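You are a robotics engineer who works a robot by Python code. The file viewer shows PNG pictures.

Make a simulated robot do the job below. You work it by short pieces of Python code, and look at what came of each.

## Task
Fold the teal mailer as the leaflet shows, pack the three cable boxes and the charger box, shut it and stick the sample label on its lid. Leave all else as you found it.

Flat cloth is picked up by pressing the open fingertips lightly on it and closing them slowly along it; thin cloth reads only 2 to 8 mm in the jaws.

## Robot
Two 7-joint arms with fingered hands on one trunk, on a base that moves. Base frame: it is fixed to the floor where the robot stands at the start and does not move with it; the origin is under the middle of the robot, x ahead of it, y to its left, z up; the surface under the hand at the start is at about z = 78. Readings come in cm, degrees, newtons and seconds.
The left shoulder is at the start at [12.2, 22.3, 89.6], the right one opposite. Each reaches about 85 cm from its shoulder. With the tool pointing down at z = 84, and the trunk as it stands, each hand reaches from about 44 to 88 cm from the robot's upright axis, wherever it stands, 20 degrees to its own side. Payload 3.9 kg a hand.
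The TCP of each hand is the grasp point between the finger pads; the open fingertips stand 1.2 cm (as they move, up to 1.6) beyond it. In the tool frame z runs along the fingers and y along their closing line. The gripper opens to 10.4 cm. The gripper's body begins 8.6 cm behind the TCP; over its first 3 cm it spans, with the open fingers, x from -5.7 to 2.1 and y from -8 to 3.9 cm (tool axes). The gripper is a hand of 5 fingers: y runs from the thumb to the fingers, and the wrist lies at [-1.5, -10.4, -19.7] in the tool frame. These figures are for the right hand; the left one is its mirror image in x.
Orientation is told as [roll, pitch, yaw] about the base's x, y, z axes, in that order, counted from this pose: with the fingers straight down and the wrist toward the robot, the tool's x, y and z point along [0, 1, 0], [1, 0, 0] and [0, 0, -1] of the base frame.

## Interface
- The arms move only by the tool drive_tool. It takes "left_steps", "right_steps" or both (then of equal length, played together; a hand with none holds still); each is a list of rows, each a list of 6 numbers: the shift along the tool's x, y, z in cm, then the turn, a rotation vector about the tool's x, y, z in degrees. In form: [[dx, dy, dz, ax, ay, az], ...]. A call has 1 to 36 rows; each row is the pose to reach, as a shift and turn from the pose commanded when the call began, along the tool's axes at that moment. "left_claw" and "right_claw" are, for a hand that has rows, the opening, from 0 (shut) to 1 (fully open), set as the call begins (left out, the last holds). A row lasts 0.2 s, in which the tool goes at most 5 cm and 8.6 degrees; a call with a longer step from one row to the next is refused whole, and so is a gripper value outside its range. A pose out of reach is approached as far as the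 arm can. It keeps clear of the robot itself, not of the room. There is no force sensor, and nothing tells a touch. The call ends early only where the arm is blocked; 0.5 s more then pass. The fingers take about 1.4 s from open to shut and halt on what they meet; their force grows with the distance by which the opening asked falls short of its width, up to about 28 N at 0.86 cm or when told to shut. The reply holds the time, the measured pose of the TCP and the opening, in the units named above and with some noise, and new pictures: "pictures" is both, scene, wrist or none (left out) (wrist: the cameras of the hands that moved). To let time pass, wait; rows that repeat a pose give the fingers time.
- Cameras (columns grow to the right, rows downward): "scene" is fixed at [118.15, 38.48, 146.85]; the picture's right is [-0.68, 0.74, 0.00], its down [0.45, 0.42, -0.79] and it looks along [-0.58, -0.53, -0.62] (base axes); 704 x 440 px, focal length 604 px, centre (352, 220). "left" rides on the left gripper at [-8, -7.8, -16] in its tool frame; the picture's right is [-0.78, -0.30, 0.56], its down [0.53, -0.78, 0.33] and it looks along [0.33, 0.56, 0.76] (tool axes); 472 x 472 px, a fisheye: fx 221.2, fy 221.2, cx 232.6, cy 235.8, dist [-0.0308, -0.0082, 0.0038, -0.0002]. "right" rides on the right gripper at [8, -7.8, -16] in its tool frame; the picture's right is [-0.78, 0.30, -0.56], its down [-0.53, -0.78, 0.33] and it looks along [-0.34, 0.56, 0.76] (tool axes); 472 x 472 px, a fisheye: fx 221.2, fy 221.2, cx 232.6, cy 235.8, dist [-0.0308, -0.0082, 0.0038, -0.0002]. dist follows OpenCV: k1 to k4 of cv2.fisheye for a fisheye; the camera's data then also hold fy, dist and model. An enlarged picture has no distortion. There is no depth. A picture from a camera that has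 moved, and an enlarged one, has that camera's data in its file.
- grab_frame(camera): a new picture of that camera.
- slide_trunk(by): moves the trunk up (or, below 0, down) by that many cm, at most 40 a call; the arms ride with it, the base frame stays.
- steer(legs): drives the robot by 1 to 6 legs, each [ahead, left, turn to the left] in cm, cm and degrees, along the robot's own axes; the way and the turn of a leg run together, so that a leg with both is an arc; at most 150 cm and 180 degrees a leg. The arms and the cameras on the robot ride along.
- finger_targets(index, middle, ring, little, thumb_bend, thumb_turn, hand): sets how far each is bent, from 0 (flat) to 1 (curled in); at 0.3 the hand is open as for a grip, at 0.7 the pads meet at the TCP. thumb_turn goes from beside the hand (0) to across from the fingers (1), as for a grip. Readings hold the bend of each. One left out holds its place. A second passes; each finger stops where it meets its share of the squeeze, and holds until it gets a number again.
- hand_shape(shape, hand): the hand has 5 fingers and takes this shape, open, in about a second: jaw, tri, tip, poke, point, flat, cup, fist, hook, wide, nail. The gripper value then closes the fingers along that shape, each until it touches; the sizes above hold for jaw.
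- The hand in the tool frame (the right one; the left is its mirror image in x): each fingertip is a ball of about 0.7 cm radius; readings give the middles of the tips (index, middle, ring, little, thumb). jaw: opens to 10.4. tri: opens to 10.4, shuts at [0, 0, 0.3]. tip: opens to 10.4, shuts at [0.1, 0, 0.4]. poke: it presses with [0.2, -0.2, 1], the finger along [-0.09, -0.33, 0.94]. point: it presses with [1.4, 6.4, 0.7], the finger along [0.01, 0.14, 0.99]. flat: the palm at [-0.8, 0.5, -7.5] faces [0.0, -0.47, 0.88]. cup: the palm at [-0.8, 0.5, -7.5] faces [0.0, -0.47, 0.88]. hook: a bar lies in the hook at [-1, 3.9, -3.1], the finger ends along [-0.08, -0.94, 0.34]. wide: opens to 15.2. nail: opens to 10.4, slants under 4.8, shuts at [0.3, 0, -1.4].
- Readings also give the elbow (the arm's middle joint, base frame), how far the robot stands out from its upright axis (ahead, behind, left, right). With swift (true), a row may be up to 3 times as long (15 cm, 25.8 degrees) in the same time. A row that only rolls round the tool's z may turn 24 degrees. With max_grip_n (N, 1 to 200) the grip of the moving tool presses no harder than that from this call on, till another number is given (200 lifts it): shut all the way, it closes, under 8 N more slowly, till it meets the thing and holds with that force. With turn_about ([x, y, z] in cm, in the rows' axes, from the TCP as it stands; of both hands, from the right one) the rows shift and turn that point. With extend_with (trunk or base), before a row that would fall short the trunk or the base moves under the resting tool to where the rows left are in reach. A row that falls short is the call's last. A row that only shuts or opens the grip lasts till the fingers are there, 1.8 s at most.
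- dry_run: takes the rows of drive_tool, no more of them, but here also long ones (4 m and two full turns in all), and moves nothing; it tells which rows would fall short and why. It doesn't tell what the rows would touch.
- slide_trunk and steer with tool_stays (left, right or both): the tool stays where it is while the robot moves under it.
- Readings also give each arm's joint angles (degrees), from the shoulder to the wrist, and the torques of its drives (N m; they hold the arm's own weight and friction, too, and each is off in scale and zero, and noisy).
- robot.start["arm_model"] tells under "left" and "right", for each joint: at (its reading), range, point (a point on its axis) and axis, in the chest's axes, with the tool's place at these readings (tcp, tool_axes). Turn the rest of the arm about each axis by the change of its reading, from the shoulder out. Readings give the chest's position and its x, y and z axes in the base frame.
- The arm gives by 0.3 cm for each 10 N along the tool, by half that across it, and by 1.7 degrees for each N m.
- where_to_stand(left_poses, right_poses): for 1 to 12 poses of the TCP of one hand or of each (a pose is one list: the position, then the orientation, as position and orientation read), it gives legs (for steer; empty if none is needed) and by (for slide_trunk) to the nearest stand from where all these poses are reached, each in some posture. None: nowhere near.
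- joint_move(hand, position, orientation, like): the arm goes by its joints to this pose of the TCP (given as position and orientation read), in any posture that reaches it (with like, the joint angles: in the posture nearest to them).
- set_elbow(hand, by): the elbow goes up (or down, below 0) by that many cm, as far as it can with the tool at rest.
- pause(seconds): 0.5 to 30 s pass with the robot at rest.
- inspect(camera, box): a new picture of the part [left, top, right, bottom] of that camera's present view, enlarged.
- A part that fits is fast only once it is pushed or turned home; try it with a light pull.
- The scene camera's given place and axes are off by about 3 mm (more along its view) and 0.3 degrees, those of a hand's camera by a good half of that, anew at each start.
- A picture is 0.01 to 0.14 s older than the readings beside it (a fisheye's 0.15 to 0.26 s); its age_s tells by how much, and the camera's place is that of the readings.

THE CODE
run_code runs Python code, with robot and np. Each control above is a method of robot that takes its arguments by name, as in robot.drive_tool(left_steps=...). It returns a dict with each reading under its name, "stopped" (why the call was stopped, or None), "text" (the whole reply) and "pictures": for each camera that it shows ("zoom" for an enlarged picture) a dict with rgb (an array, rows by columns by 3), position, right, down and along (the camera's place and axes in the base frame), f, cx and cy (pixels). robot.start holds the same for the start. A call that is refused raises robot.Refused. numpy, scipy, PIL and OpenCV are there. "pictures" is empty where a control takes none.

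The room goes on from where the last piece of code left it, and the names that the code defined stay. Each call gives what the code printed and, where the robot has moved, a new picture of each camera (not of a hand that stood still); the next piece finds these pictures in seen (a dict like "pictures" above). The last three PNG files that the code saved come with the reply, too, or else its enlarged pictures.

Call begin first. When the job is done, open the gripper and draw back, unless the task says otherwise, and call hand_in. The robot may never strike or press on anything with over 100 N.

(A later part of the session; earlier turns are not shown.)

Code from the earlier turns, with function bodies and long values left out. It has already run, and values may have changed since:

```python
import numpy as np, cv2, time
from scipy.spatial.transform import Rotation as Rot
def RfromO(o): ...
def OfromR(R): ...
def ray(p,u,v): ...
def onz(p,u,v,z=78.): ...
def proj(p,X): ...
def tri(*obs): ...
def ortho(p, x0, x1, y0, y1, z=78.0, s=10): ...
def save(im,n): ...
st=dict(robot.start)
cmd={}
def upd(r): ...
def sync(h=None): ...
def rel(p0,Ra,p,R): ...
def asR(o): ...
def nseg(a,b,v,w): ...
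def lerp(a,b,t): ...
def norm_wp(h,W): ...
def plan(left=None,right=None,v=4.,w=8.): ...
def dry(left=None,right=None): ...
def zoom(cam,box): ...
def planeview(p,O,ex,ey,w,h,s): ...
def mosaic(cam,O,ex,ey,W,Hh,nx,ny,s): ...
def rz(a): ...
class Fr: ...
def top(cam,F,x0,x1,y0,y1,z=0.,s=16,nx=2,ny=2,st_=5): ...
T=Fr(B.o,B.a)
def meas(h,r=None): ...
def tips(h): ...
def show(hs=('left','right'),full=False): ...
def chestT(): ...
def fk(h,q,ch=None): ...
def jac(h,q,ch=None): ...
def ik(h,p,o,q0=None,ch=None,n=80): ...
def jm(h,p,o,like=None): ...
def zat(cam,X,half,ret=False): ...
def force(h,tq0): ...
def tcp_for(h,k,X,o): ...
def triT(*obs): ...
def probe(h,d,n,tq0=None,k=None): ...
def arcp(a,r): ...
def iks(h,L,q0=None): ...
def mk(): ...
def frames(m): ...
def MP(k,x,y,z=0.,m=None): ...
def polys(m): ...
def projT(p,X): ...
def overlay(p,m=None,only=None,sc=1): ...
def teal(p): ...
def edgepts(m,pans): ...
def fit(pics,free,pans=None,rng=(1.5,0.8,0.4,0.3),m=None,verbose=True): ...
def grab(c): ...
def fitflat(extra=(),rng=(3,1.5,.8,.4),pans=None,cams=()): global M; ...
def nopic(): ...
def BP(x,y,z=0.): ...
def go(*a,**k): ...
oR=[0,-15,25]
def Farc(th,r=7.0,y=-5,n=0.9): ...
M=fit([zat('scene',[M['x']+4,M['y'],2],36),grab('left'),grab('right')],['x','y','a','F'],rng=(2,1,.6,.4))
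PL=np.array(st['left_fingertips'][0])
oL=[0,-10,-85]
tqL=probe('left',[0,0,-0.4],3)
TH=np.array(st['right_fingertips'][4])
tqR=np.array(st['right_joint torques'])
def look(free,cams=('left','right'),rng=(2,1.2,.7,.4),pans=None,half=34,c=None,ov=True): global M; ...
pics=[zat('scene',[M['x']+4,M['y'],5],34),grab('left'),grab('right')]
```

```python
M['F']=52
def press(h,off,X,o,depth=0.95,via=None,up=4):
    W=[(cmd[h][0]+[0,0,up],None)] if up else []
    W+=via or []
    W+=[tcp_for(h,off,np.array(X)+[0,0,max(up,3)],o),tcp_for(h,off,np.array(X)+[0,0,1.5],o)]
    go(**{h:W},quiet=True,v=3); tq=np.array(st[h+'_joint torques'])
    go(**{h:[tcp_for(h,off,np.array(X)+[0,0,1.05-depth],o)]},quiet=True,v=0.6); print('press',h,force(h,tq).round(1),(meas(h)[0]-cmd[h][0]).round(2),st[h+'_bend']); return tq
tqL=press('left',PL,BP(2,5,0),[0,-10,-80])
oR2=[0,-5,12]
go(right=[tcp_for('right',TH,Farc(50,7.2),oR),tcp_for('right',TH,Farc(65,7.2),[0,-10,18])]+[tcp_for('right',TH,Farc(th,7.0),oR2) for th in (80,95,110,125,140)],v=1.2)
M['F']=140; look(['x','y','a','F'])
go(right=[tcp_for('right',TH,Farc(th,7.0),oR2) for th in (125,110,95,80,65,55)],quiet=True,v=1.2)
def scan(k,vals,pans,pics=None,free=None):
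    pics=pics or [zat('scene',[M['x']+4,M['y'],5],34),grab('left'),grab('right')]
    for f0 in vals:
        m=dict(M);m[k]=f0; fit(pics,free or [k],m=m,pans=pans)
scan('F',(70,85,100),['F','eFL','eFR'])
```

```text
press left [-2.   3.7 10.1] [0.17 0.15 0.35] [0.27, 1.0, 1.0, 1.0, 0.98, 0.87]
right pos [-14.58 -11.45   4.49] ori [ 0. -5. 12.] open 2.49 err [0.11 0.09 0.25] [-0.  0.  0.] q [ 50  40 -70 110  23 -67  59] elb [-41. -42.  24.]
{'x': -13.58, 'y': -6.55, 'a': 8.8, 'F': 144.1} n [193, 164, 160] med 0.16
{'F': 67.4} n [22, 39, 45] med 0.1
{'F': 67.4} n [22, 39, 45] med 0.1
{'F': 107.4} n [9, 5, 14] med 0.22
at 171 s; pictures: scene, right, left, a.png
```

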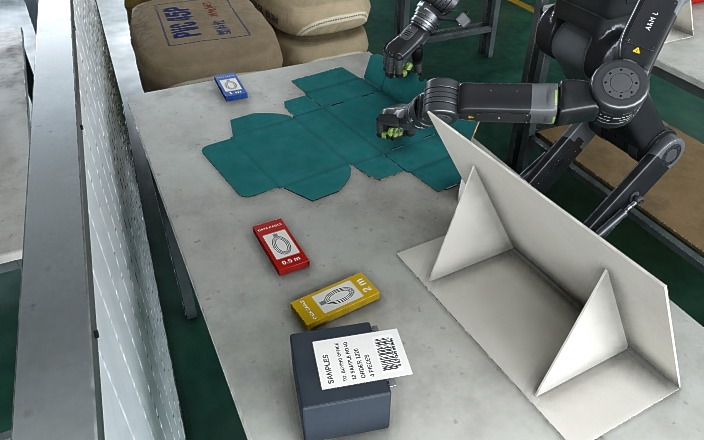

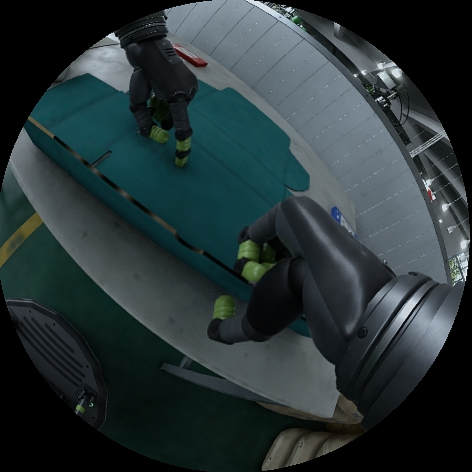

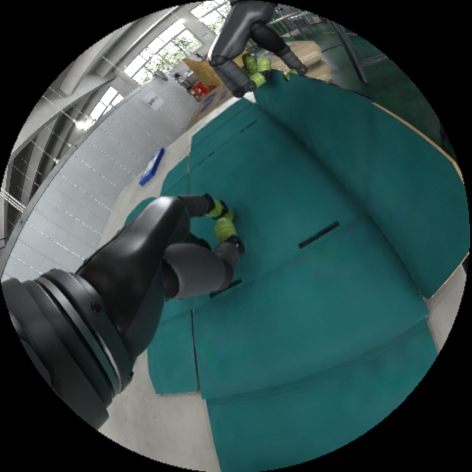

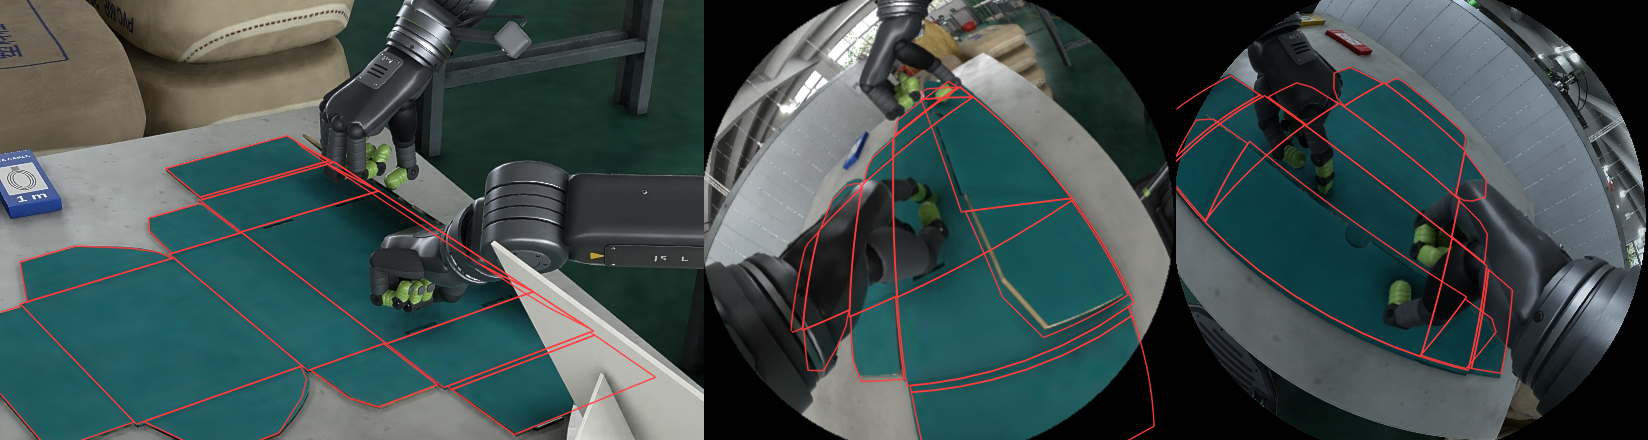

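```python
go(right=[(cmd['right'][0]+[1.5,0,2.5],None),(cmd['right'][0]+[4,0,5],None)],v=1.5)
scan('F',(65,75,85),['F','eFL','eFR'])
M['F']=72; look(['x','y','a','F'])
```

```text
right pos [-18.6  -13.13   9.28] ori [ 0.  -5.1 12. ] open 2.38 err [ 0.22 -0.02  0.02] [ 0.  -0.1 -0. ] q [ 52  47 -69 124  26 -74  61] elb [-42. -45.  26.]
{'F': 71.8} n [9, 15, 47] med 0.07
{'F': 84.7} n [37, 68, 65] med 0.19
{'F': 84.7} n [37, 68, 65] med 0.19
{'x': -13.62, 'y': -6.56, 'a': 9.0, 'F': 85.1} n [213, 193, 233] med 0.17
at 174 s; pictures: scene, right, a.png
```

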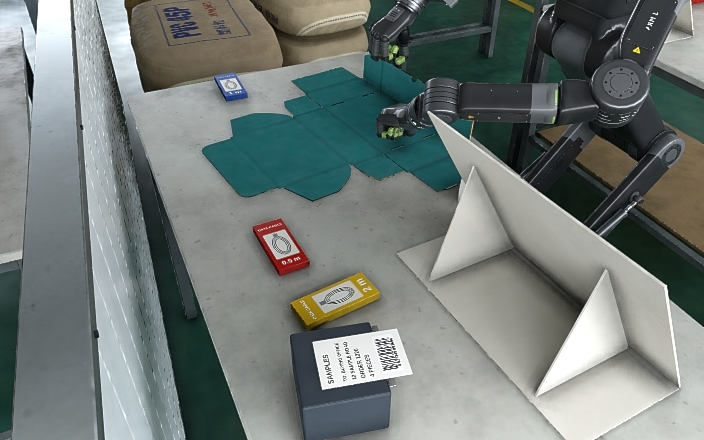

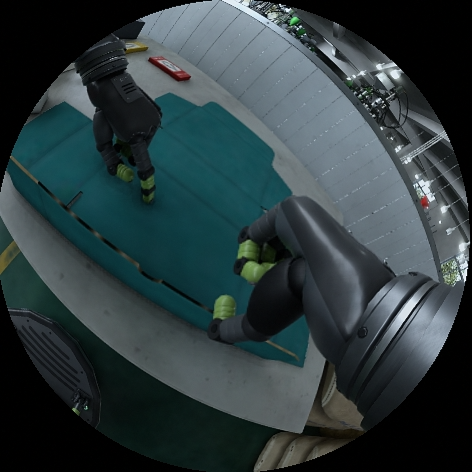

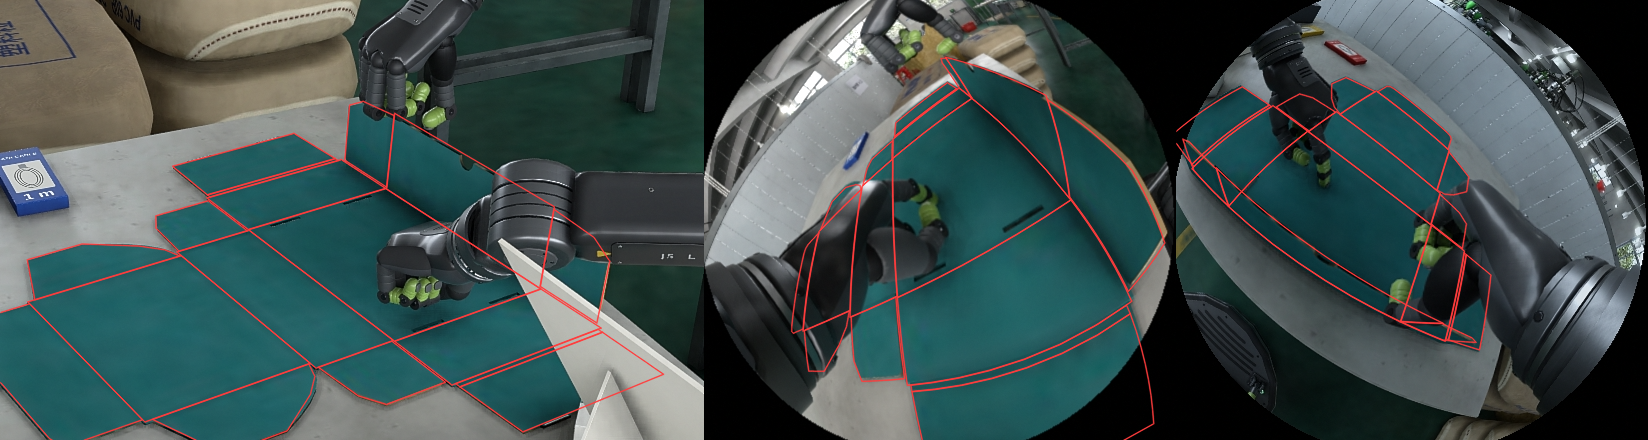

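```python
go(right=[([-10,-38,16],[0,0,30])],left=[(cmd['left'][0]+[0,0,12],None)],quiet=True)
upd(robot.hand_shape(shape='jaw',hand='left')); upd(robot.hand_shape(shape='jaw',hand='right'))
G=MP('F',-8.5-6.2,-4.5); print(G)
oG=Rot.from_euler('z',M['a'],degrees=True).as_matrix()@RfromO([0,-5,0])
iks('left',[(G+[0,0,8],oG),(G,oG),(G+[-4,-2,6],[-10,0,0])])
go(left=[(G+[2,3,10],[0,0,-30]),(G+[0,0,6],oG)],lc=0.45)
go(left=[(G+[0,0,0.3],oG)],v=2)
save(np.hstack([zat('left',G,8)['rgb'],zat('right',G,8)['rgb']]),'a.png')
```

```text
[-21.84 -12.41   6.38]
[-21.8 -12.4  14.4] [ 0. -5.  9.] [  84.   -6.  -96.   97.   42. -101.  110.] 0.0 elb [-29.  17.  36.] wr [-34. -13.  33.]
[-21.8 -12.4   6.4] [ 0. -5.  9.] [  40.   -9.  -69.   91.   -8. -104.   75.] 0.0 elb [-40.  15.  16.] wr [-34. -13.  25.]
[-25.8 -14.4  12.4] [-10.   0.   0.] [ 71.  -0. -89. 106.  32. -96. 104.] 0.0 elb [-30.  20.  29.] wr [-36. -10.  32.]
left pos [-21.61 -12.23  12.15] ori [ 0.1 -5.2  9.3] open 4.75 err [ 0.23  0.18 -0.23] [ 0.1 -0.2  0.3] q [  61   -6  -80   97   16 -111   91] elb [-33.  17.  24.]
left pos [-21.59 -12.2    6.41] ori [-0.1 -4.8  9.2] open 4.75 err [ 0.25  0.21 -0.27] [-0.1  0.2  0.2] q [  62   -4  -90   92   19 -103   99] elb [-33.  18.  24.]
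at 182 s; pictures: scene, right, left, a.png
```

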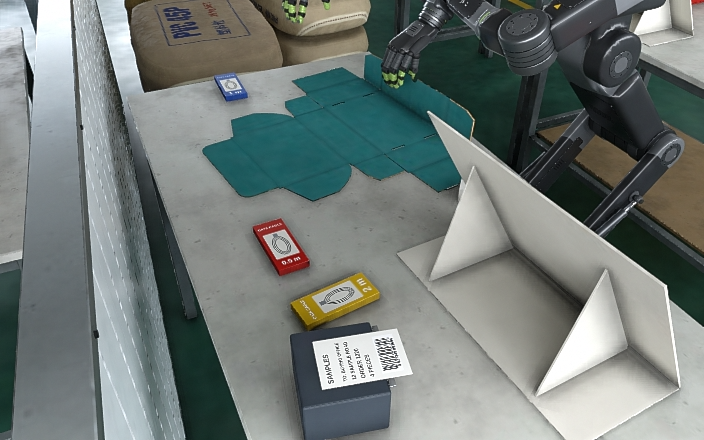

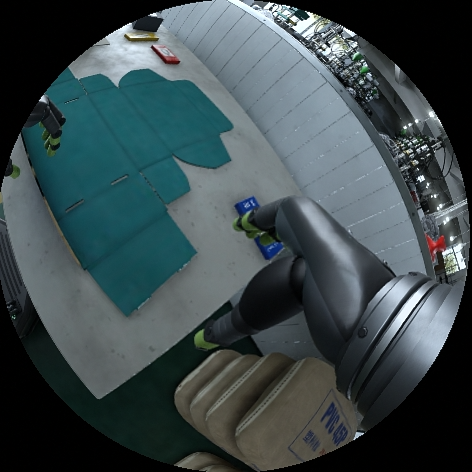

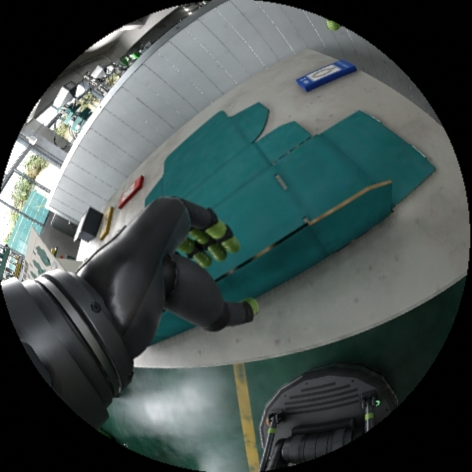

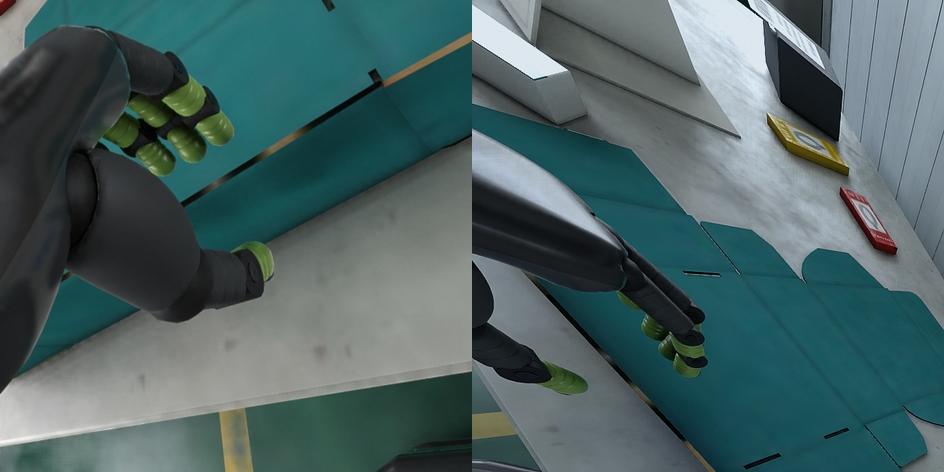

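```python
go(left=[(None,None)],lc=0.0,max_grip_n=20); print(st['left_fingertips'])
def carry(h,x,y,a,dz=0.):
    F0=Fr([M['x'],M['y'],0],M['a']); F1=Fr([x,y,dz],a); p,R=cmd[h]
    return (F1.P(F0.inv(p)),rz(a-M['a'])@R)
go(left=[carry('left',-18,-9,0,0.2)],v=1,w=2); M.update(x=-18,y=-9,a=0)
look(['x','y','a','F'],rng=(3,2,1,.6,.4))
```

```text
left pos [-21.58 -12.2    6.42] ori [ 0.1 -4.9  9.1] open 0.01 err [ 0.26  0.21 -0.26] [0.1 0.1 0.1] q [  62   -4  -90   93   19 -102   99] elb [-33.  18.  24.]
[[-1.05, 0.28, 0.27], [1.09, 0.41, 0.3], [2.8, 0.37, 0.04], [4.28, 0.28, -1.16], [-0.12, -0.93, 0.22]]
left pos [-26.78 -13.39   6.79] ori [ 0.1 -5.   0.1] open 0.0 err [ 0.25  0.11 -0.09] [0.1 0.  0.1] q [  62   -4  -93  101   18 -104   98] elb [-33.  18.  24.]
{'x': -18.46, 'y': -7.86, 'a': 7.7, 'F': 86.1} n [222, 224, 218] med 0.12
at 186 s; pictures: scene, left, a.png
```

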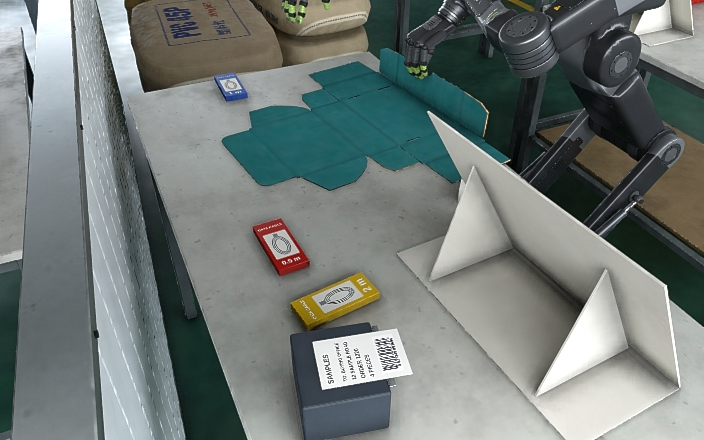

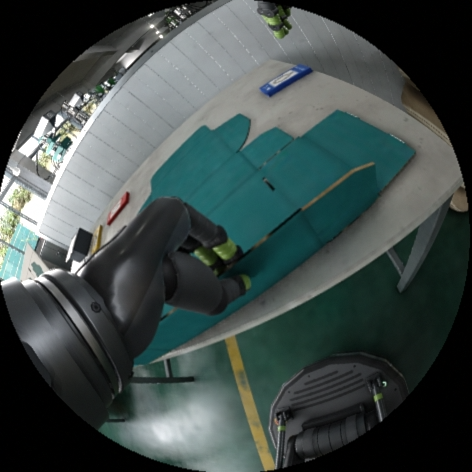

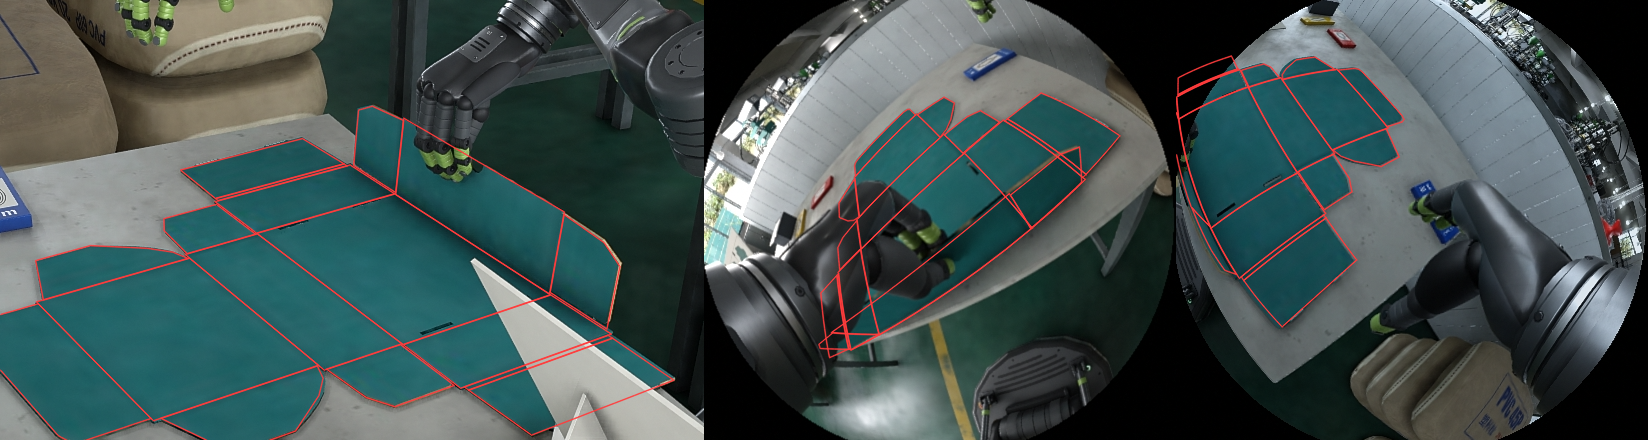

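```python
upd(robot.hand_shape(shape='flat',hand='right'))
upd(robot.finger_targets(index=0.15,middle=0.15,ring=0.15,little=0.15,hand='right')); upd(robot.pause(seconds=0.5)); print(st['right_fingertips'],st['right_bend'])
SH=np.array(st['right_fingertips'][1])
def rot(ax,a): return Rot.from_euler(ax,a,degrees=True).as_matrix()
Rsh=np.array([[1,0,0],[0,0,-1],[0,1,0.]]).T
def shovel(roll,tilt=25,yaw=0):
    # tilt>0 : tool z points up; roll: about world y, palm toward robot
    return rz(M['a'])@rot('y',-roll)@rz(yaw)@rot('x',tilt)@Rsh
def Karc(th,r=11.5,y=-9.5,n=0.9):
    t=np.radians(th); return BP(8.5+r*np.cos(t)+n*np.sin(t),y,0.2+r*np.sin(t)-n*np.cos(t))
q=None
for th,ro in((10,0),(30,20),(60,50),(90,80),(115,95),(135,110)):
    p,R=tcp_for('right',SH,Karc(th),shovel(ro,20,-10)); q,e,pts=ik('right',p,R,q); print(th,p,q.round(0),round(e,1),'elb',pts[3].round(0),'wr',pts[5].round(0),'cam',(p+R@[8,-7.8,-16]).round(0))
save(zat('scene',tips('right')[1]+[0,0,-3],18)['rgb'],'a.png')
```

```text
[[0.86, 8.02, -0.96], [-1.13, 8.62, -0.37], [-2.99, 8.01, -0.92], [-5.16, 6.72, -2.55], [4.1, 5.59, -4.71]] [0.14, 0.14, 0.15, 0.14, 0.34, 0.06]
10 [  3.64 -17.24   9.54] [ 60.  19. -35.  19. 112. -85.  74.] 5.5 elb [-31. -29.  29.] wr [ -5. -37.  16.] cam [ 11. -35.  11.]
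30 [ -0.25 -17.76  13.13] [ 58.  18. -15.  19.  99. -89.  55.] 2.1 elb [-32. -31.  29.] wr [ -6. -39.  15.] cam [  6. -36.  17.]
60 [ -7.75 -18.78  15.5 ] [ 42.  21.  -7.  43. 107. -89.  35.] 0.0 elb [-40. -34.  18.] wr [-11. -41.  13.] cam [ -4. -37.  20.]
90 [-15.42 -19.82  13.78] [ 29.  22.  -0.  55. 116. -92.   7.] 0.0 elb [-45. -35.  14.] wr [-16. -42.   9.] cam [-14. -39.  19.]
115 [-20.58 -20.51  10.94] [ 22.  22.   1.  57. 121. -96. -11.] 0.0 elb [-49. -35.  13.] wr [-20. -42.   5.] cam [-20. -39.  16.]
135 [-23.71 -20.94   6.78] [  22.   22.   -2.   48.  124. -103.  -34.] 0.0 elb [-49. -35.  13.] wr [-22. -42.   1.] cam [-25. -40.  11.]
at 189 s; pictures: scene, right, a.png
```

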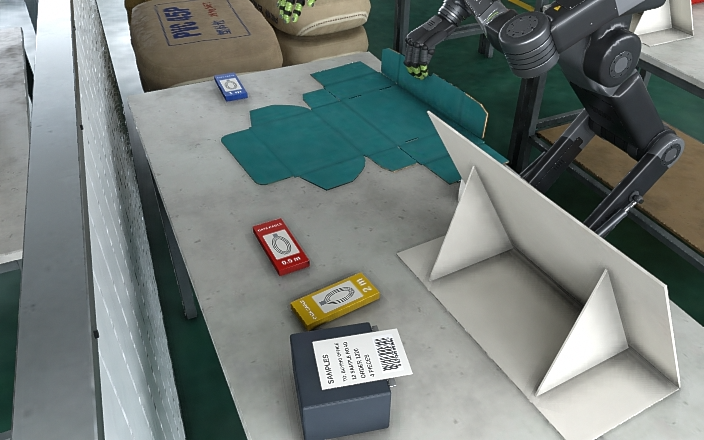

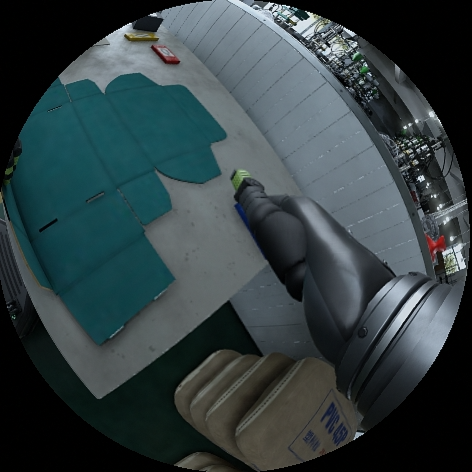

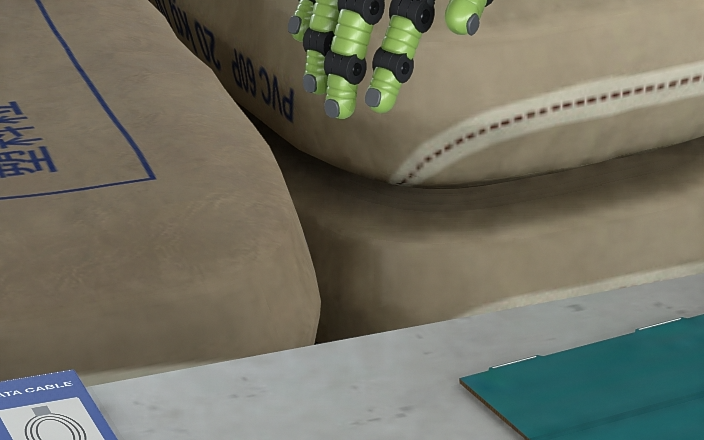

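```python
def shovel(roll,tilt=25,yaw=0): return rz(M['a'])@rot('y',-roll)@rz(yaw)@rot('x',tilt)@Rsh
cp,cR=chestT(); ch=(cp+[11,-6,0],cR)
q=None
for th,ro,ya,y in((3,0,-15,-22),(3,0,-15,-9.5),(30,20,-5,-9.5),(60,45,5,-9.5),(90,70,15,-9.5),(115,92,20,-9.5),(135,110,25,-9.5)):
    p,R=tcp_for('right',SH,Karc(th,y=y),shovel(ro,27,ya)); q,e,pts=ik('right',p,R,q,ch); print(th,p,q.round(0),round(e,1),'elb',pts[3].round(0),'wr',pts[5].round(0),'cam',(p+R@[8,-7.8,-16]).round(0))
for p,R in [cmd['left'],(cmd['left'][0]+[0,0,8],cmd['left'][1]),tcp_for('left',PL,BP(6,2,1),[0,-10,-70]),tcp_for('left',PL,BP(-5,16,1),[0,-10,-50])]:
    q,e,pts=ik('left',p,R,None,ch); print(p,q.round(0),round(e,1),'elb',pts[3].round(0),'wr',pts[5].round(0))
```

```text
3 [  5.   -30.67   7.75] [ 50.  24. -10.  18. 101. -97.  66.] 1.8 elb [-23. -40.  26.] wr [ -0. -52.  10.] cam [ 11. -49.   7.]
3 [  3.33 -18.28   7.75] [ 38.  17. -14.  44. 103. -84.  79.] 0.0 elb [-30. -38.  16.] wr [ -1. -40.   8.] cam [  9. -37.   7.]
30 [  0.14 -18.63  12.82] [ 39.  21. -18.  50. 110. -89.  64.] 0.0 elb [-30. -40.  17.] wr [ -0. -41.  12.] cam [  9. -36.  15.]
60 [ -6.32 -19.31  16.28] [ 33.  30. -22.  70. 115. -87.  48.] 0.0 elb [-33. -44.  17.] wr [ -3. -41.  17.] cam [  3. -35.  23.]
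90 [-14.07 -20.05  16.28] [ 22.  39. -19.  92. 114. -80.  31.] 0.0 elb [-39. -49.  17.] wr [-10. -42.  20.] cam [ -8. -34.  28.]
115 [-20.22 -20.69  13.02] [  5.  42. -10. 107. 109. -73.  11.] 0.0 elb [-47. -50.  16.] wr [-18. -42.  19.] cam [-19. -35.  27.]
135 [-23.99 -20.99   8.67] [-11.  39.  -1. 113. 104. -67. -11.] 0.0 elb [-54. -49.  15.] wr [-24. -42.  16.] cam [-27. -34.  23.]
[-27.03 -13.5    6.88] [  74.   -6. -112.  123.   33. -113.  130.] 0.0 elb [-20.  11.  30.] wr [-39. -12.  26.]
[-27.03 -13.5   14.88] [ 102.  -12. -109.  129.   59. -101.  143.] 0.0 elb [-19.   7.  45.] wr [-39. -12.  34.]
[-13.57   1.24  -0.08] [  76.   46. -115.  108.   64.  -13.    2.] 0.0 elb [-27.  38.  33.] wr [-17.  15.  18.]
[-28.46  12.99  -0.08] [ 27.  80. -83. 134.  -5. -21.  53.] 0.0 elb [-47.  48.  34.] wr [-36.  24.  18.]
at 189 s; pictures: none, as the robot has not moved
```

```python
r=upd(robot.steer(legs=[[9,-4,0]],tool_stays='both')); print(r['stopped'],chestT()[0]); show(); sync()
o=[0,0,20]
go(right=[tcp_for('right',SH,BP(22,-3,6),o),tcp_for('right',SH,BP(22,-3,1.6),o)],quiet=True); tq=np.array(st['right_joint torques'])
probe('right',[0,0,-0.4],3,tq)
c=cmd['right'][0].copy()
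go(right=[(c+[0.3,-5.0,0],None)],left=[(cmd['left'][0],rz(-2)@cmd['left'][1])],v=1.0)
go(right=[(cmd['right'][0]+[0,-3,6],None)],quiet=True)
M.update(a=-1.5,y=M['y']-1.4,x=M['x']-0.6); look(['x','y','a','F'],rng=(3,2,1,.6,.4))
```

```text
None [-55.89  -4.27  40.54]
left pos [-26.93 -13.28   6.73] ori [ 0.2 -5.  -0. ] open 0.01 err [ 0.11  0.22 -0.15] [ 0.2 -0.   0. ] q [  64   -4 -104  118   22 -115  115] elb [-23.  14.  25.]
right pos [ -9.93 -37.88  16.  ] ori [-0.1 -0.1 29.9] open 4.0 err [0.07 0.12 0.  ] [-0.  -0.1 -0.1] q [ 58  80 -61 113  82 -51   2] elb [-45. -58.  37.]
[-4.74 -9.77  0.83] err [ 0.19 -0.03 -0.08] F [-0.3 -0.3  0.4] bend [0.13, 0.15, 0.15, 0.14, 0.34, 0.06] tip [1.57 1.03 1.64 3.27 5.45]
[-4.74 -9.77  0.43] err [ 0.05 -0.17  0.  ] F [ 0.5 -0.1  2.8] bend [0.13, 0.15, 0.15, 0.14, 0.34, 0.06] tip [1.29 0.8  1.36 2.99 5.15]
[-4.74 -9.77  0.03] err [0.01 0.04 0.2 ] F [ 0.5 -0.6  5.6] bend [0.13, 0.14, 0.15, 0.14, 0.34, 0.06] tip [1.19 0.74 1.26 2.87 5.02]
left pos [-26.9  -13.24   6.61] ori [ 0.4 -5.  -2.2] open 0.0 err [ 0.03  0.03 -0.12] [ 0.2 -0.  -0.2] q [  60   -2 -102  119   18 -115  109] elb [-24.  15.  23.]
right pos [ -4.45 -14.81   0.1 ] ori [ 0.1 -0.1 19.9] open 4.01 err [-0.01 -0.05  0.07] [ 0.1 -0.1 -0.1] q [ 50  37 -72 100  30 -59  46] elb [-31. -45.  23.]
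{'x': -17.89, 'y': -8.45, 'a': 1.8, 'F': 86.3} n [208, 222, 140] med 0.1
at 199 s; pictures: scene, right, a.png
```

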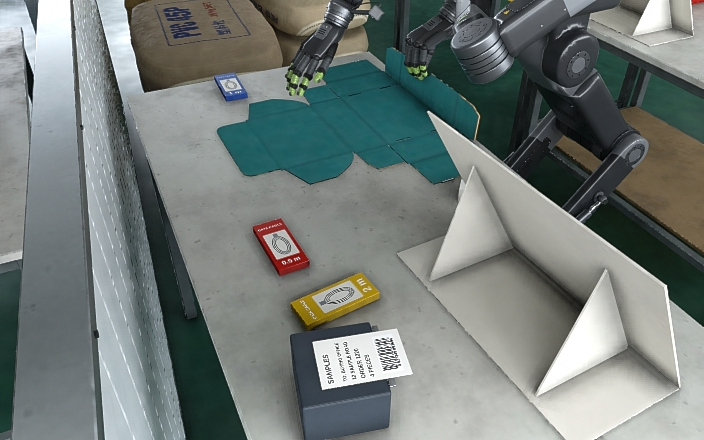

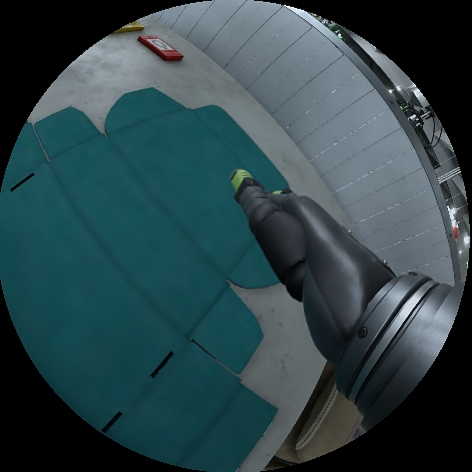

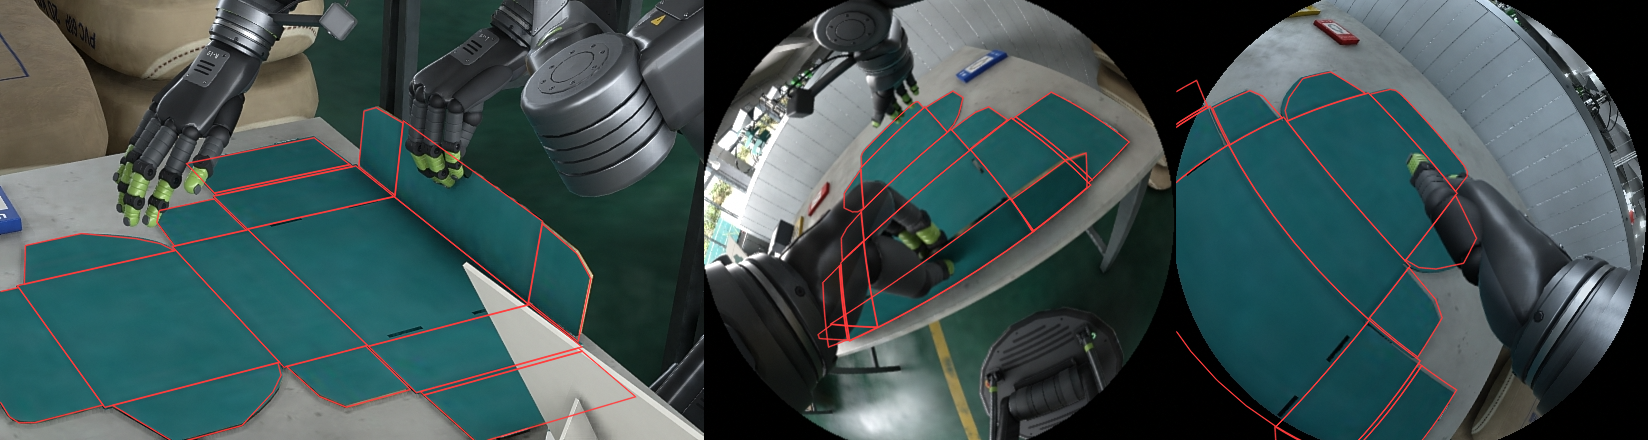

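```python
go(right=[([-5,-32,22],[0,0,50])],quiet=True)
p,R=tcp_for('right',SH,BP(19,-21,14),shovel(0,27,-20)); q,e,pts=ik('right',p,R,[40,20,-14,44,103,-84,79]); print(p,q,e)
jm('right',p,R,like=q)
G0=cmd['left'][0].copy(); RG=cmd['left'][1].copy()
go(left=[(G0+[1.0,0.5,4],rot('x',-5)@RG),(G0+[2.5,1.2,8],rot('x',-10)@rot('y',6)@RG)],v=1.2,w=3)
pics=look([],ov=False,half=40)
```

```text
[  1.71 -32.6   21.85] [ 34.49  36.73  -4.58  63.7  112.54 -85.6   99.5 ] 3.992256088300278e-08
right pos [  1.74 -32.64  21.77] ori [-179.6   62.9   72.3] open 4.01 err [ 0.03 -0.05 -0.08] [0.2 0.1 0.1] q [ 34  37  -4  64 112 -86 100] elb [-36. -46.  19.]
left pos [-24.5  -12.19  14.79] ori [-10.1   0.5  -2.3] open 0.0 err [-0.07 -0.11  0.06] [-0.1 -0.1 -0.2] q [  68    6  -88  128   31 -109  109] elb [-22.  20.  27.]
at 206 s; pictures: scene, right, left, a.png
```

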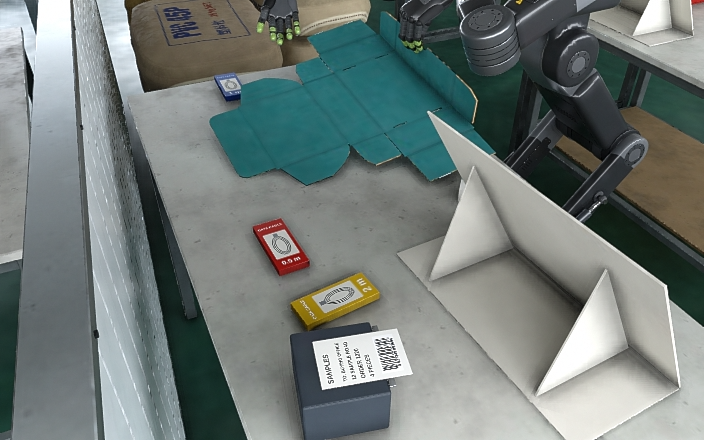

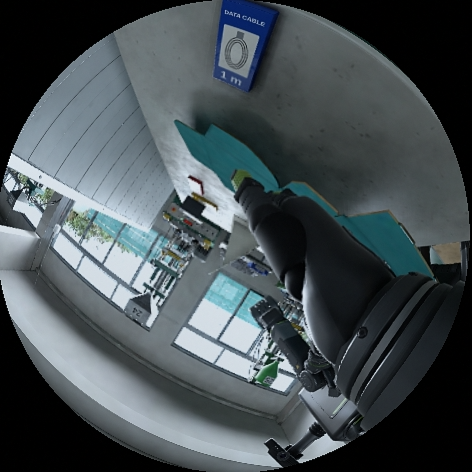

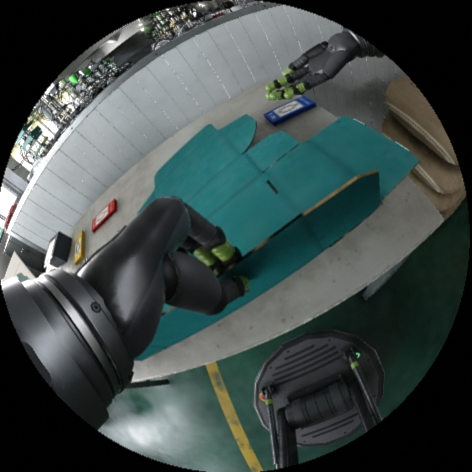

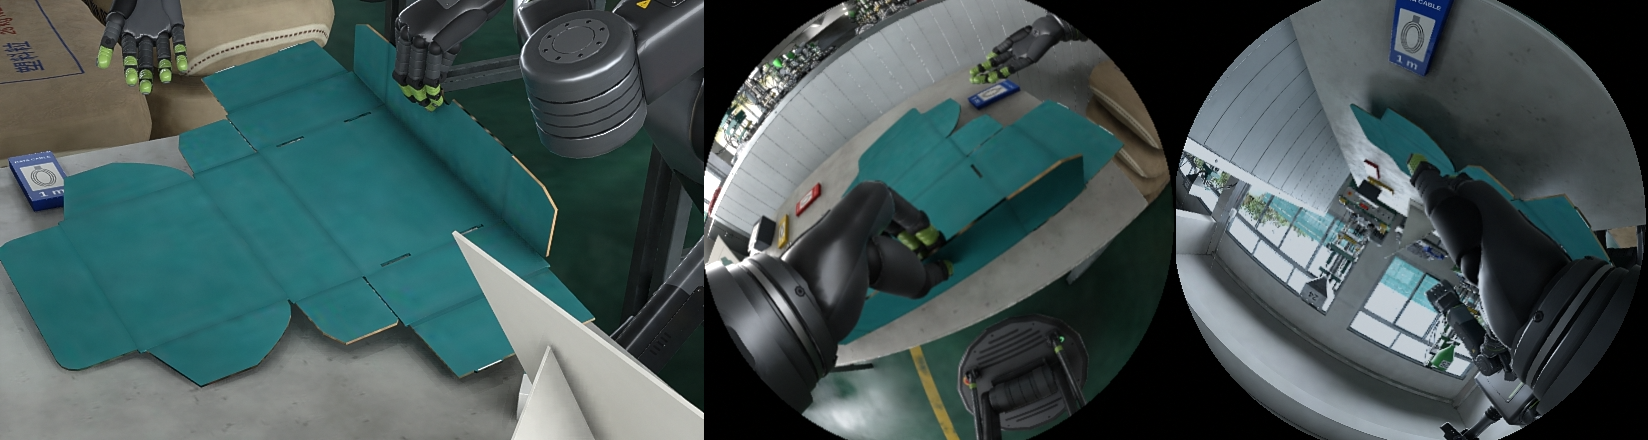

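```python
M0=dict(M)
M.update(z=5.5,rx=-10,ry=7,x=M['x']+1.5,y=M['y']+0.5)
M=fit(pics[:2],['x','y','z','a','rx','ry'],rng=(3,2,1.2,.7)); M=fit(pics[:2],['x','y','z','a','rx','ry','K','L','SL','SR','F'],rng=(1,.7,.4))
for n,a in dict(wing=('wR',23.9,-19.15),wing2=('wR',29.8,-19.15),ear=('eKR',15,-20.5),lid=('L',20,-9.5),flap=('iR',8,-29.8)).items(): print(n,MP(*a))
save(overlay(pics[0]),'a.png')
```

```text
{'x': -16.37, 'y': -8.34, 'z': 6.3, 'a': 2.0, 'rx': -8.5, 'ry': 7.0} n [229, 216] med 0.06
{'x': -16.39, 'y': -8.37, 'z': 6.2, 'a': 1.8, 'rx': -8.4, 'ry': 7.9, 'K': 2.0, 'L': -0.8, 'SL': 0.4, 'SR': 0.9, 'F': 85.4} n [235, 220] med 0.06
wing [  8.32 -26.46   6.34]
wing2 [ 14.17 -26.26   5.65]
ear [ -0.45 -28.11   7.55]
lid [  3.94 -17.06   5.4 ]
flap [ -6.89 -37.52   9.88]
at 206 s; pictures: a.png
```

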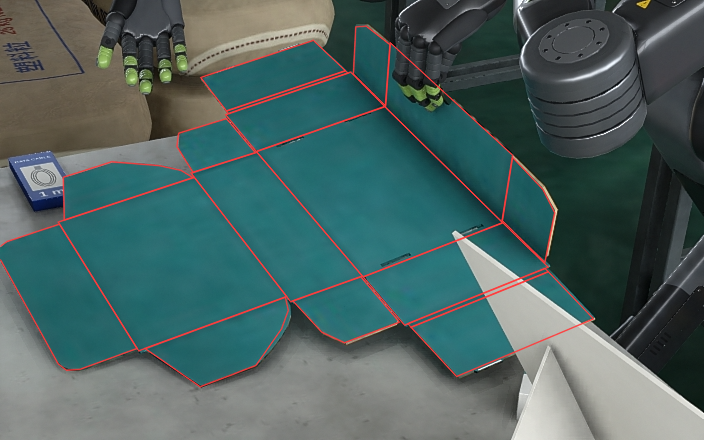

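```python
from matplotlib.path import Path as MPath
def handpts(h,tp=None):
    s=1 if h=='right' else -1
    tp=np.array(tp if tp is not None else st[h+'_fingertips'],float)*[s,1,1]; out=[]
    mcp=np.array([[1.0,2.4,-7.6],[-1.0,2.6,-7.4],[-2.8,2.3,-7.7],[-4.5,1.6,-8.4]]); L1=[4.5,4.8,4.5,3.7]; L2=[4.3,4.6,4.3,3.6]
    for i,nm in enumerate(('idx','mid','ring','lit')):
        a,b=mcp[i],tp[i]; d=np.linalg.norm(b-a); u=(b-a)/d; l2=L2[i] if d>6.5 else L2[i]*0.85
        x=np.clip((L1[i]**2-l2**2+d*d)/(2*d),-L1[i],L1[i]); hh=np.sqrt(max(L1[i]**2-x*x,0)) if d<L1[i]+l2 else 0
        n=np.array([0,u[2],-u[1]]); pip=a+u*min(x,d*0.55 if hh==0 else 99)+n*hh
        out+=[(nm+'T',b,.75),(nm,(b+pip)/2+n*0.1*hh,.8),(nm,pip,.9),(nm,(a+pip)/2,.95),(nm+'K',a,1.3)]
    c=np.array([0.3,-3.4,-10.5]); b=tp[4]
    bul=np.array([0,-1.0,0])*min(2.2,max(0,(11.3-np.linalg.norm(b-c))*1.6+0.6)) if b[1]<1 else np.zeros(3)
    out+=[('thT',b,.8)]+[('th',c+(b-c)*t+bul*np.sin(np.pi*t**1.6),r) for t,r in((0,1.8),(.25,1.7),(.5,1.2),(.75,1.0))]
    for t in(.25,.5,.75):
        for x in(0.3,-1.7,-3.7): out.append(('palm',np.array([x,2.2,-7.8])*(1-t)+np.array([-1.5+(x+1.7)*.6,-5,-13.8])*t,1.7))
    out+=[('flange',np.array([-1.5,-5,-14.]),3.0),('flange',np.array([-1.5,-7.5,-16.5]),3.3),('wrist',np.array([-1.5,-10.4,-19.7]),4.2),('cam',np.array([8.3,-8.5,-17]),2.3),('camarm',np.array([4,-8.5,-17]),1.2)]
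    return [o[0] for o in out],np.array([o[1] for o in out])*[s,1,1],np.array([o[2] for o in out])
def pdist(X,Q):
    n=np.cross(Q[1]-Q[0],Q[2]-Q[0]); 
    if np.linalg.norm(n)<1e-6: n=np.cross(Q[1]-Q[0],Q[-1]-Q[0])
    n/=np.linalg.norm(n); e1=(Q[1]-Q[0])/np.linalg.norm(Q[1]-Q[0]); e2=np.cross(n,e1)
    q=np.c_[(Q-Q[0])@e1,(Q-Q[0])@e2]; x=np.c_[(X-Q[0])@e1,(X-Q[0])@e2]; dz=(X-Q[0])@n
    dm=np.full(len(X),1e9)
    for i in range(len(q)):
        a,b=q[i],q[(i+1)%len(q)]; t=np.clip((x-a)@(b-a)/((b-a)@(b-a)),0,1); dm=np.minimum(dm,np.linalg.norm(x-a-t[:,None]*(b-a),axis=1))
    dm[MPath(q).contains_points(x)]=0
    return np.hypot(dm,dz)
LEAF=np.array([T.inv(x) for x in ([37.8,-2,78],[50.6,37,78],[64.5,31.5,104.5],[51.66,-7.52,104.45])])
def spheres(h,p,R,tp=None,q=None,ch=None):
    nm,X,r=handpts(h,tp); X=p+X@R.T
    qq,e,pts=ik(h,p,R,q,ch,n=25)
    A=[pts[5]+(pts[3]-pts[5])*t for t in(.2,.4,.6,.8,1)]
    return nm+['fore']*4+['elbow'],np.vstack([X,A]),np.r_[r,4,4.2,4.5,4.8,5.5],qq,e
def clear(h,p,R,m=None,tp=None,q=None,thr=0.6,other=None,ch=None,skip=()):
    R=asR(R); nm,X,r,qq,e=spheres(h,np.array(p,float),R,tp,q,ch); out=[]
    Qs=polys(m or M); Qs['leaf']=LEAF; Qs['table']=np.array([[-29,-44,-.15],[39,-44,-.15],[39,80,-.15],[-29,80,-.15]])
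    for k,Q in Qs.items():
        if k in skip: continue
        d=pdist(X,Q)-r-0.15; 
        seenn={}
        for i in np.argsort(d):
            if d[i]<(thr if k!='leaf' else 3) and nm[i] not in seenn and len(seenn)<3: seenn[nm[i]]=round(float(d[i]),1)
        if seenn: out.append(k+':'+','.join(f'{a}{b:+}' for a,b in seenn.items()))
    if other is not None:
        n2,X2,r2,_,_=spheres(*other); d=np.linalg.norm(X[:,None]-X2[None],axis=2)-r[:,None]-r2[None]; i,j=np.unravel_index(d.argmin(),d.shape)
        if d.min()<4: out.append(f'OTHER {nm[i]}-{n2[j]} {d.min():.1f}')
    print(np.round(p,1),'q',qq.round(0).astype(int),'' if e<0.3 else f'IKERR {e:.1f}',' | '.join(out)); return qq
for yaw in(-15,-5):
  for X in([5,-29.5,8],[5,-29.5,2.2],[4,-23,2.2],[3.5,-18,2.2]):
    clear('right',*tcp_for('right',SH,X,shovel(0,25,yaw)))
```

```text
Traceback (most recent call last):
  File "code56", line 2, in <module>
    from matplotlib.path import Path as MPath
ModuleNotFoundError: No module named 'matplotlib'
at 206 s; pictures: none, as the robot has not moved
```

```python
def handpts(h,tp=None):
    s=1 if h=='right' else -1
    tp=np.array(tp if tp is not None else st[h+'_fingertips'],float)*[s,1,1]; out=[]
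    mcp=np.array([[1.0,2.4,-7.6],[-1.0,2.6,-7.4],[-2.8,2.3,-7.7],[-4.5,1.6,-8.4]]); L1=[4.5,4.8,4.5,3.7]; L2=[4.3,4.6,4.3,3.6]
    for i,nm in enumerate(('idx','mid','ring','lit')):
        a,b=mcp[i],tp[i]; d=np.linalg.norm(b-a); u=(b-a)/d; l2=L2[i] if d>6.5 else L2[i]*0.85
        x=np.clip((L1[i]**2-l2**2+d*d)/(2*d),-L1[i],L1[i]); hh=np.sqrt(max(L1[i]**2-x*x,0)) if d<L1[i]+l2 else 0
        n=np.array([0,u[2],-u[1]]); pip=a+u*min(x,d*0.55 if hh==0 else 99)+n*hh
        out+=[(nm+'T',b,.75),(nm,(b+pip)/2+n*0.1*hh,.8),(nm,pip,.9),(nm,(a+pip)/2,.95),(nm+'K',a,1.3)]
    c=np.array([0.3,-3.4,-10.5]); b=tp[4]
    bul=np.array([0,-1.0,0])*min(2.2,max(0,(11.3-np.linalg.norm(b-c))*1.6+0.6)) if b[1]<1 else np.zeros(3)
    out+=[('thT',b,.8)]+[('th',c+(b-c)*t+bul*np.sin(np.pi*t**1.6),r) for t,r in((0,1.8),(.25,1.7),(.5,1.2),(.75,1.0))]
    for t in(.25,.5,.75):
        for x in(0.3,-1.7,-3.7): out.append(('palm',np.array([x,2.2,-7.8])*(1-t)+np.array([-1.5+(x+1.7)*.6,-5,-13.8])*t,1.7))
    out+=[('flange',np.array([-1.5,-5,-14.]),3.0),('flange',np.array([-1.5,-7.5,-16.5]),3.3),('wrist',np.array([-1.5,-10.4,-19.7]),4.2),('cam',np.array([8.3,-8.5,-17]),2.3),('camarm',np.array([4,-8.5,-17]),1.2)]
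    return [o[0] for o in out],np.array([o[1] for o in out])*[s,1,1],np.array([o[2] for o in out])
def pdist(X,Q):
    n=np.cross(Q[1]-Q[0],Q[-1]-Q[0])
    n/=np.linalg.norm(n); e1=(Q[1]-Q[0])/np.linalg.norm(Q[1]-Q[0]); e2=np.cross(n,e1)
    q=np.c_[(Q-Q[0])@e1,(Q-Q[0])@e2]; x=np.c_[(X-Q[0])@e1,(X-Q[0])@e2]; dz=(X-Q[0])@n
    c=q.astype(np.float32).reshape(-1,1,2)
    dm=np.array([max(0,-cv2.pointPolygonTest(c,(float(a),float(b)),True)) for a,b in x])
    return np.hypot(dm,dz)
LEAF=np.array([T.inv(x) for x in ([37.8,-2,78],[50.6,37,78],[64.5,31.5,104.5],[51.66,-7.52,104.45])])
def spheres(h,p,R,tp=None,q=None,ch=None):
    nm,X,r=handpts(h,tp); X=p+X@R.T
    qq,e,pts=ik(h,p,R,q,ch,n=25)
    A=[pts[5]+(pts[3]-pts[5])*t for t in(.2,.4,.6,.8,1)]
    return nm+['fore']*4+['elbow'],np.vstack([X,A]),np.r_[r,4,4.2,4.5,4.8,5.5],qq,e
def clear(h,p,R,m=None,tp=None,q=None,thr=0.6,other=None,ch=None,skip=()):
    R=asR(R); nm,X,r,qq,e=spheres(h,np.array(p,float),R,tp,q,ch); out=[]
    Qs=polys(m or M); Qs['leaf']=LEAF; Qs['table']=np.array([[-29,-44,-.15],[39,-44,-.15],[39,80,-.15],[-29,80,-.15]])
    for k,Q in Qs.items():
        if k in skip: continue
        d=pdist(X,Q)-r-0.15; 
        seenn={}
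        for i in np.argsort(d):
            if d[i]<(thr if k!='leaf' else 3) and nm[i] not in seenn and len(seenn)<3: seenn[nm[i]]=round(float(d[i]),1)
        if seenn: out.append(k+':'+','.join(f'{a}{b:+}' for a,b in seenn.items()))
    if other is not None:
        n2,X2,r2,_,_=spheres(*other); d=np.linalg.norm(X[:,None]-X2[None],axis=2)-r[:,None]-r2[None]; i,j=np.unravel_index(d.argmin(),d.shape)
        if d.min()<4: out.append(f'OTHER {nm[i]}-{n2[j]} {d.min():.1f}')
    print(np.round(p,1),'q',qq.round(0).astype(int),'' if e<0.3 else f'IKERR {e:.1f}',' | '.join(out)); return qq
for yaw in(-15,-5):
  for X in([5,-29.5,8],[5,-29.5,2.2],[4,-23,2.2],[3.5,-18,2.2]):
    clear('right',*tcp_for('right',SH,X,shovel(0,25,yaw)))
```

```text
[  5.3 -33.   16. ] q [ 55  29 -12  23 104 -97  76]  
[  5.3 -33.   10.2] q [ 52  27  -9  19 100 -95  70] IKERR 1.5 
[  4.3 -26.5  10.2] q [ 45  24 -11  32 104 -89  77]  
[  3.8 -21.5  10.2] q [ 39  22 -12  46 104 -83  83]  eKR:palm+0.0 | iR:fore-0.9
[  5.9 -32.9  16. ] q [  59   29  -15   19  102 -103   74] IKERR 2.7 
[  5.9 -32.9  10.2] q [  54   28  -15   19  102 -100   70] IKERR 4.4 
[  4.9 -26.4  10.2] q [ 54  23 -15  19 101 -97  70] IKERR 1.9 
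[  4.4 -21.4  10.2] q [ 60  17 -16   7  98 -96  64]  eKR:palm+0.5
at 206 s; pictures: none, as the robot has not moved
```

```python
Rs=shovel(0,27,-17)
go(right=[tcp_for('right',SH,[4.5,-29.8,9],Rs),tcp_for('right',SH,[4.5,-29.8,2.6],Rs),tcp_for('right',SH,[4.5,-23.5,2.6],Rs)],v=2)
go(left=[(G0+[1.3,0.7,5],rot('x',-6)@rot('y',2)@RG)],right=[tcp_for('right',SH,[4.6,-21,2.6],Rs)],v=1)
pics=look([],ov=False,half=40)
```

```text
!! STOP/SHORT None ['right hand out of reach, approached as far as the arm can: row 7 (row 7: the arm is stretched; short by 1.7 cm and 0.0 degrees)', "right joints allow a turn about the tool's z of: [0.0, 0.0]"]
right pos [  4.65 -33.43  12.06] ori [-179.5   62.9   75.3] open 4.01 err [ 0.   -6.18  1.61] [0.2 0.2 0. ] q [ 59  27 -16   6 107 -98  64] elb [-26. -41.  26.]
Traceback (most recent call last):
  File "code58", line 3, in <module>
    go(right=[tcp_for('right',SH,[4.5,-29.8,9],Rs),tcp_for('right',SH,[4.5,-29.8,2.6],Rs),tcp_for('right',SH,[4.5,-23.5,2.6],Rs)],v=2)
    ~~^^^^^^^^^^^^^^^^^^^^^^^^^^^^^^^^^^^^^^^^^^^^^^^^^^^^^^^^^^^^^^^^^^^^^^^^^^^^^^^^^^^^^^^^^^^^^^^^^^^^^^^^^^^^^^^^^^^^^^^^^^^^^^^^
  File "code42", line 7, in go
    with contextlib.redirect_stdout(f): r=src_go(*a,**k)
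                                          ~~~~~~^^^^^^^^
  File "code41", line 21, in go
    nopic(); raise RuntimeError('short')
             ^^^^^^^^^^^^^^^^^^^^^^^^^^^
RuntimeError: short
at 208 s; pictures: scene, right
```

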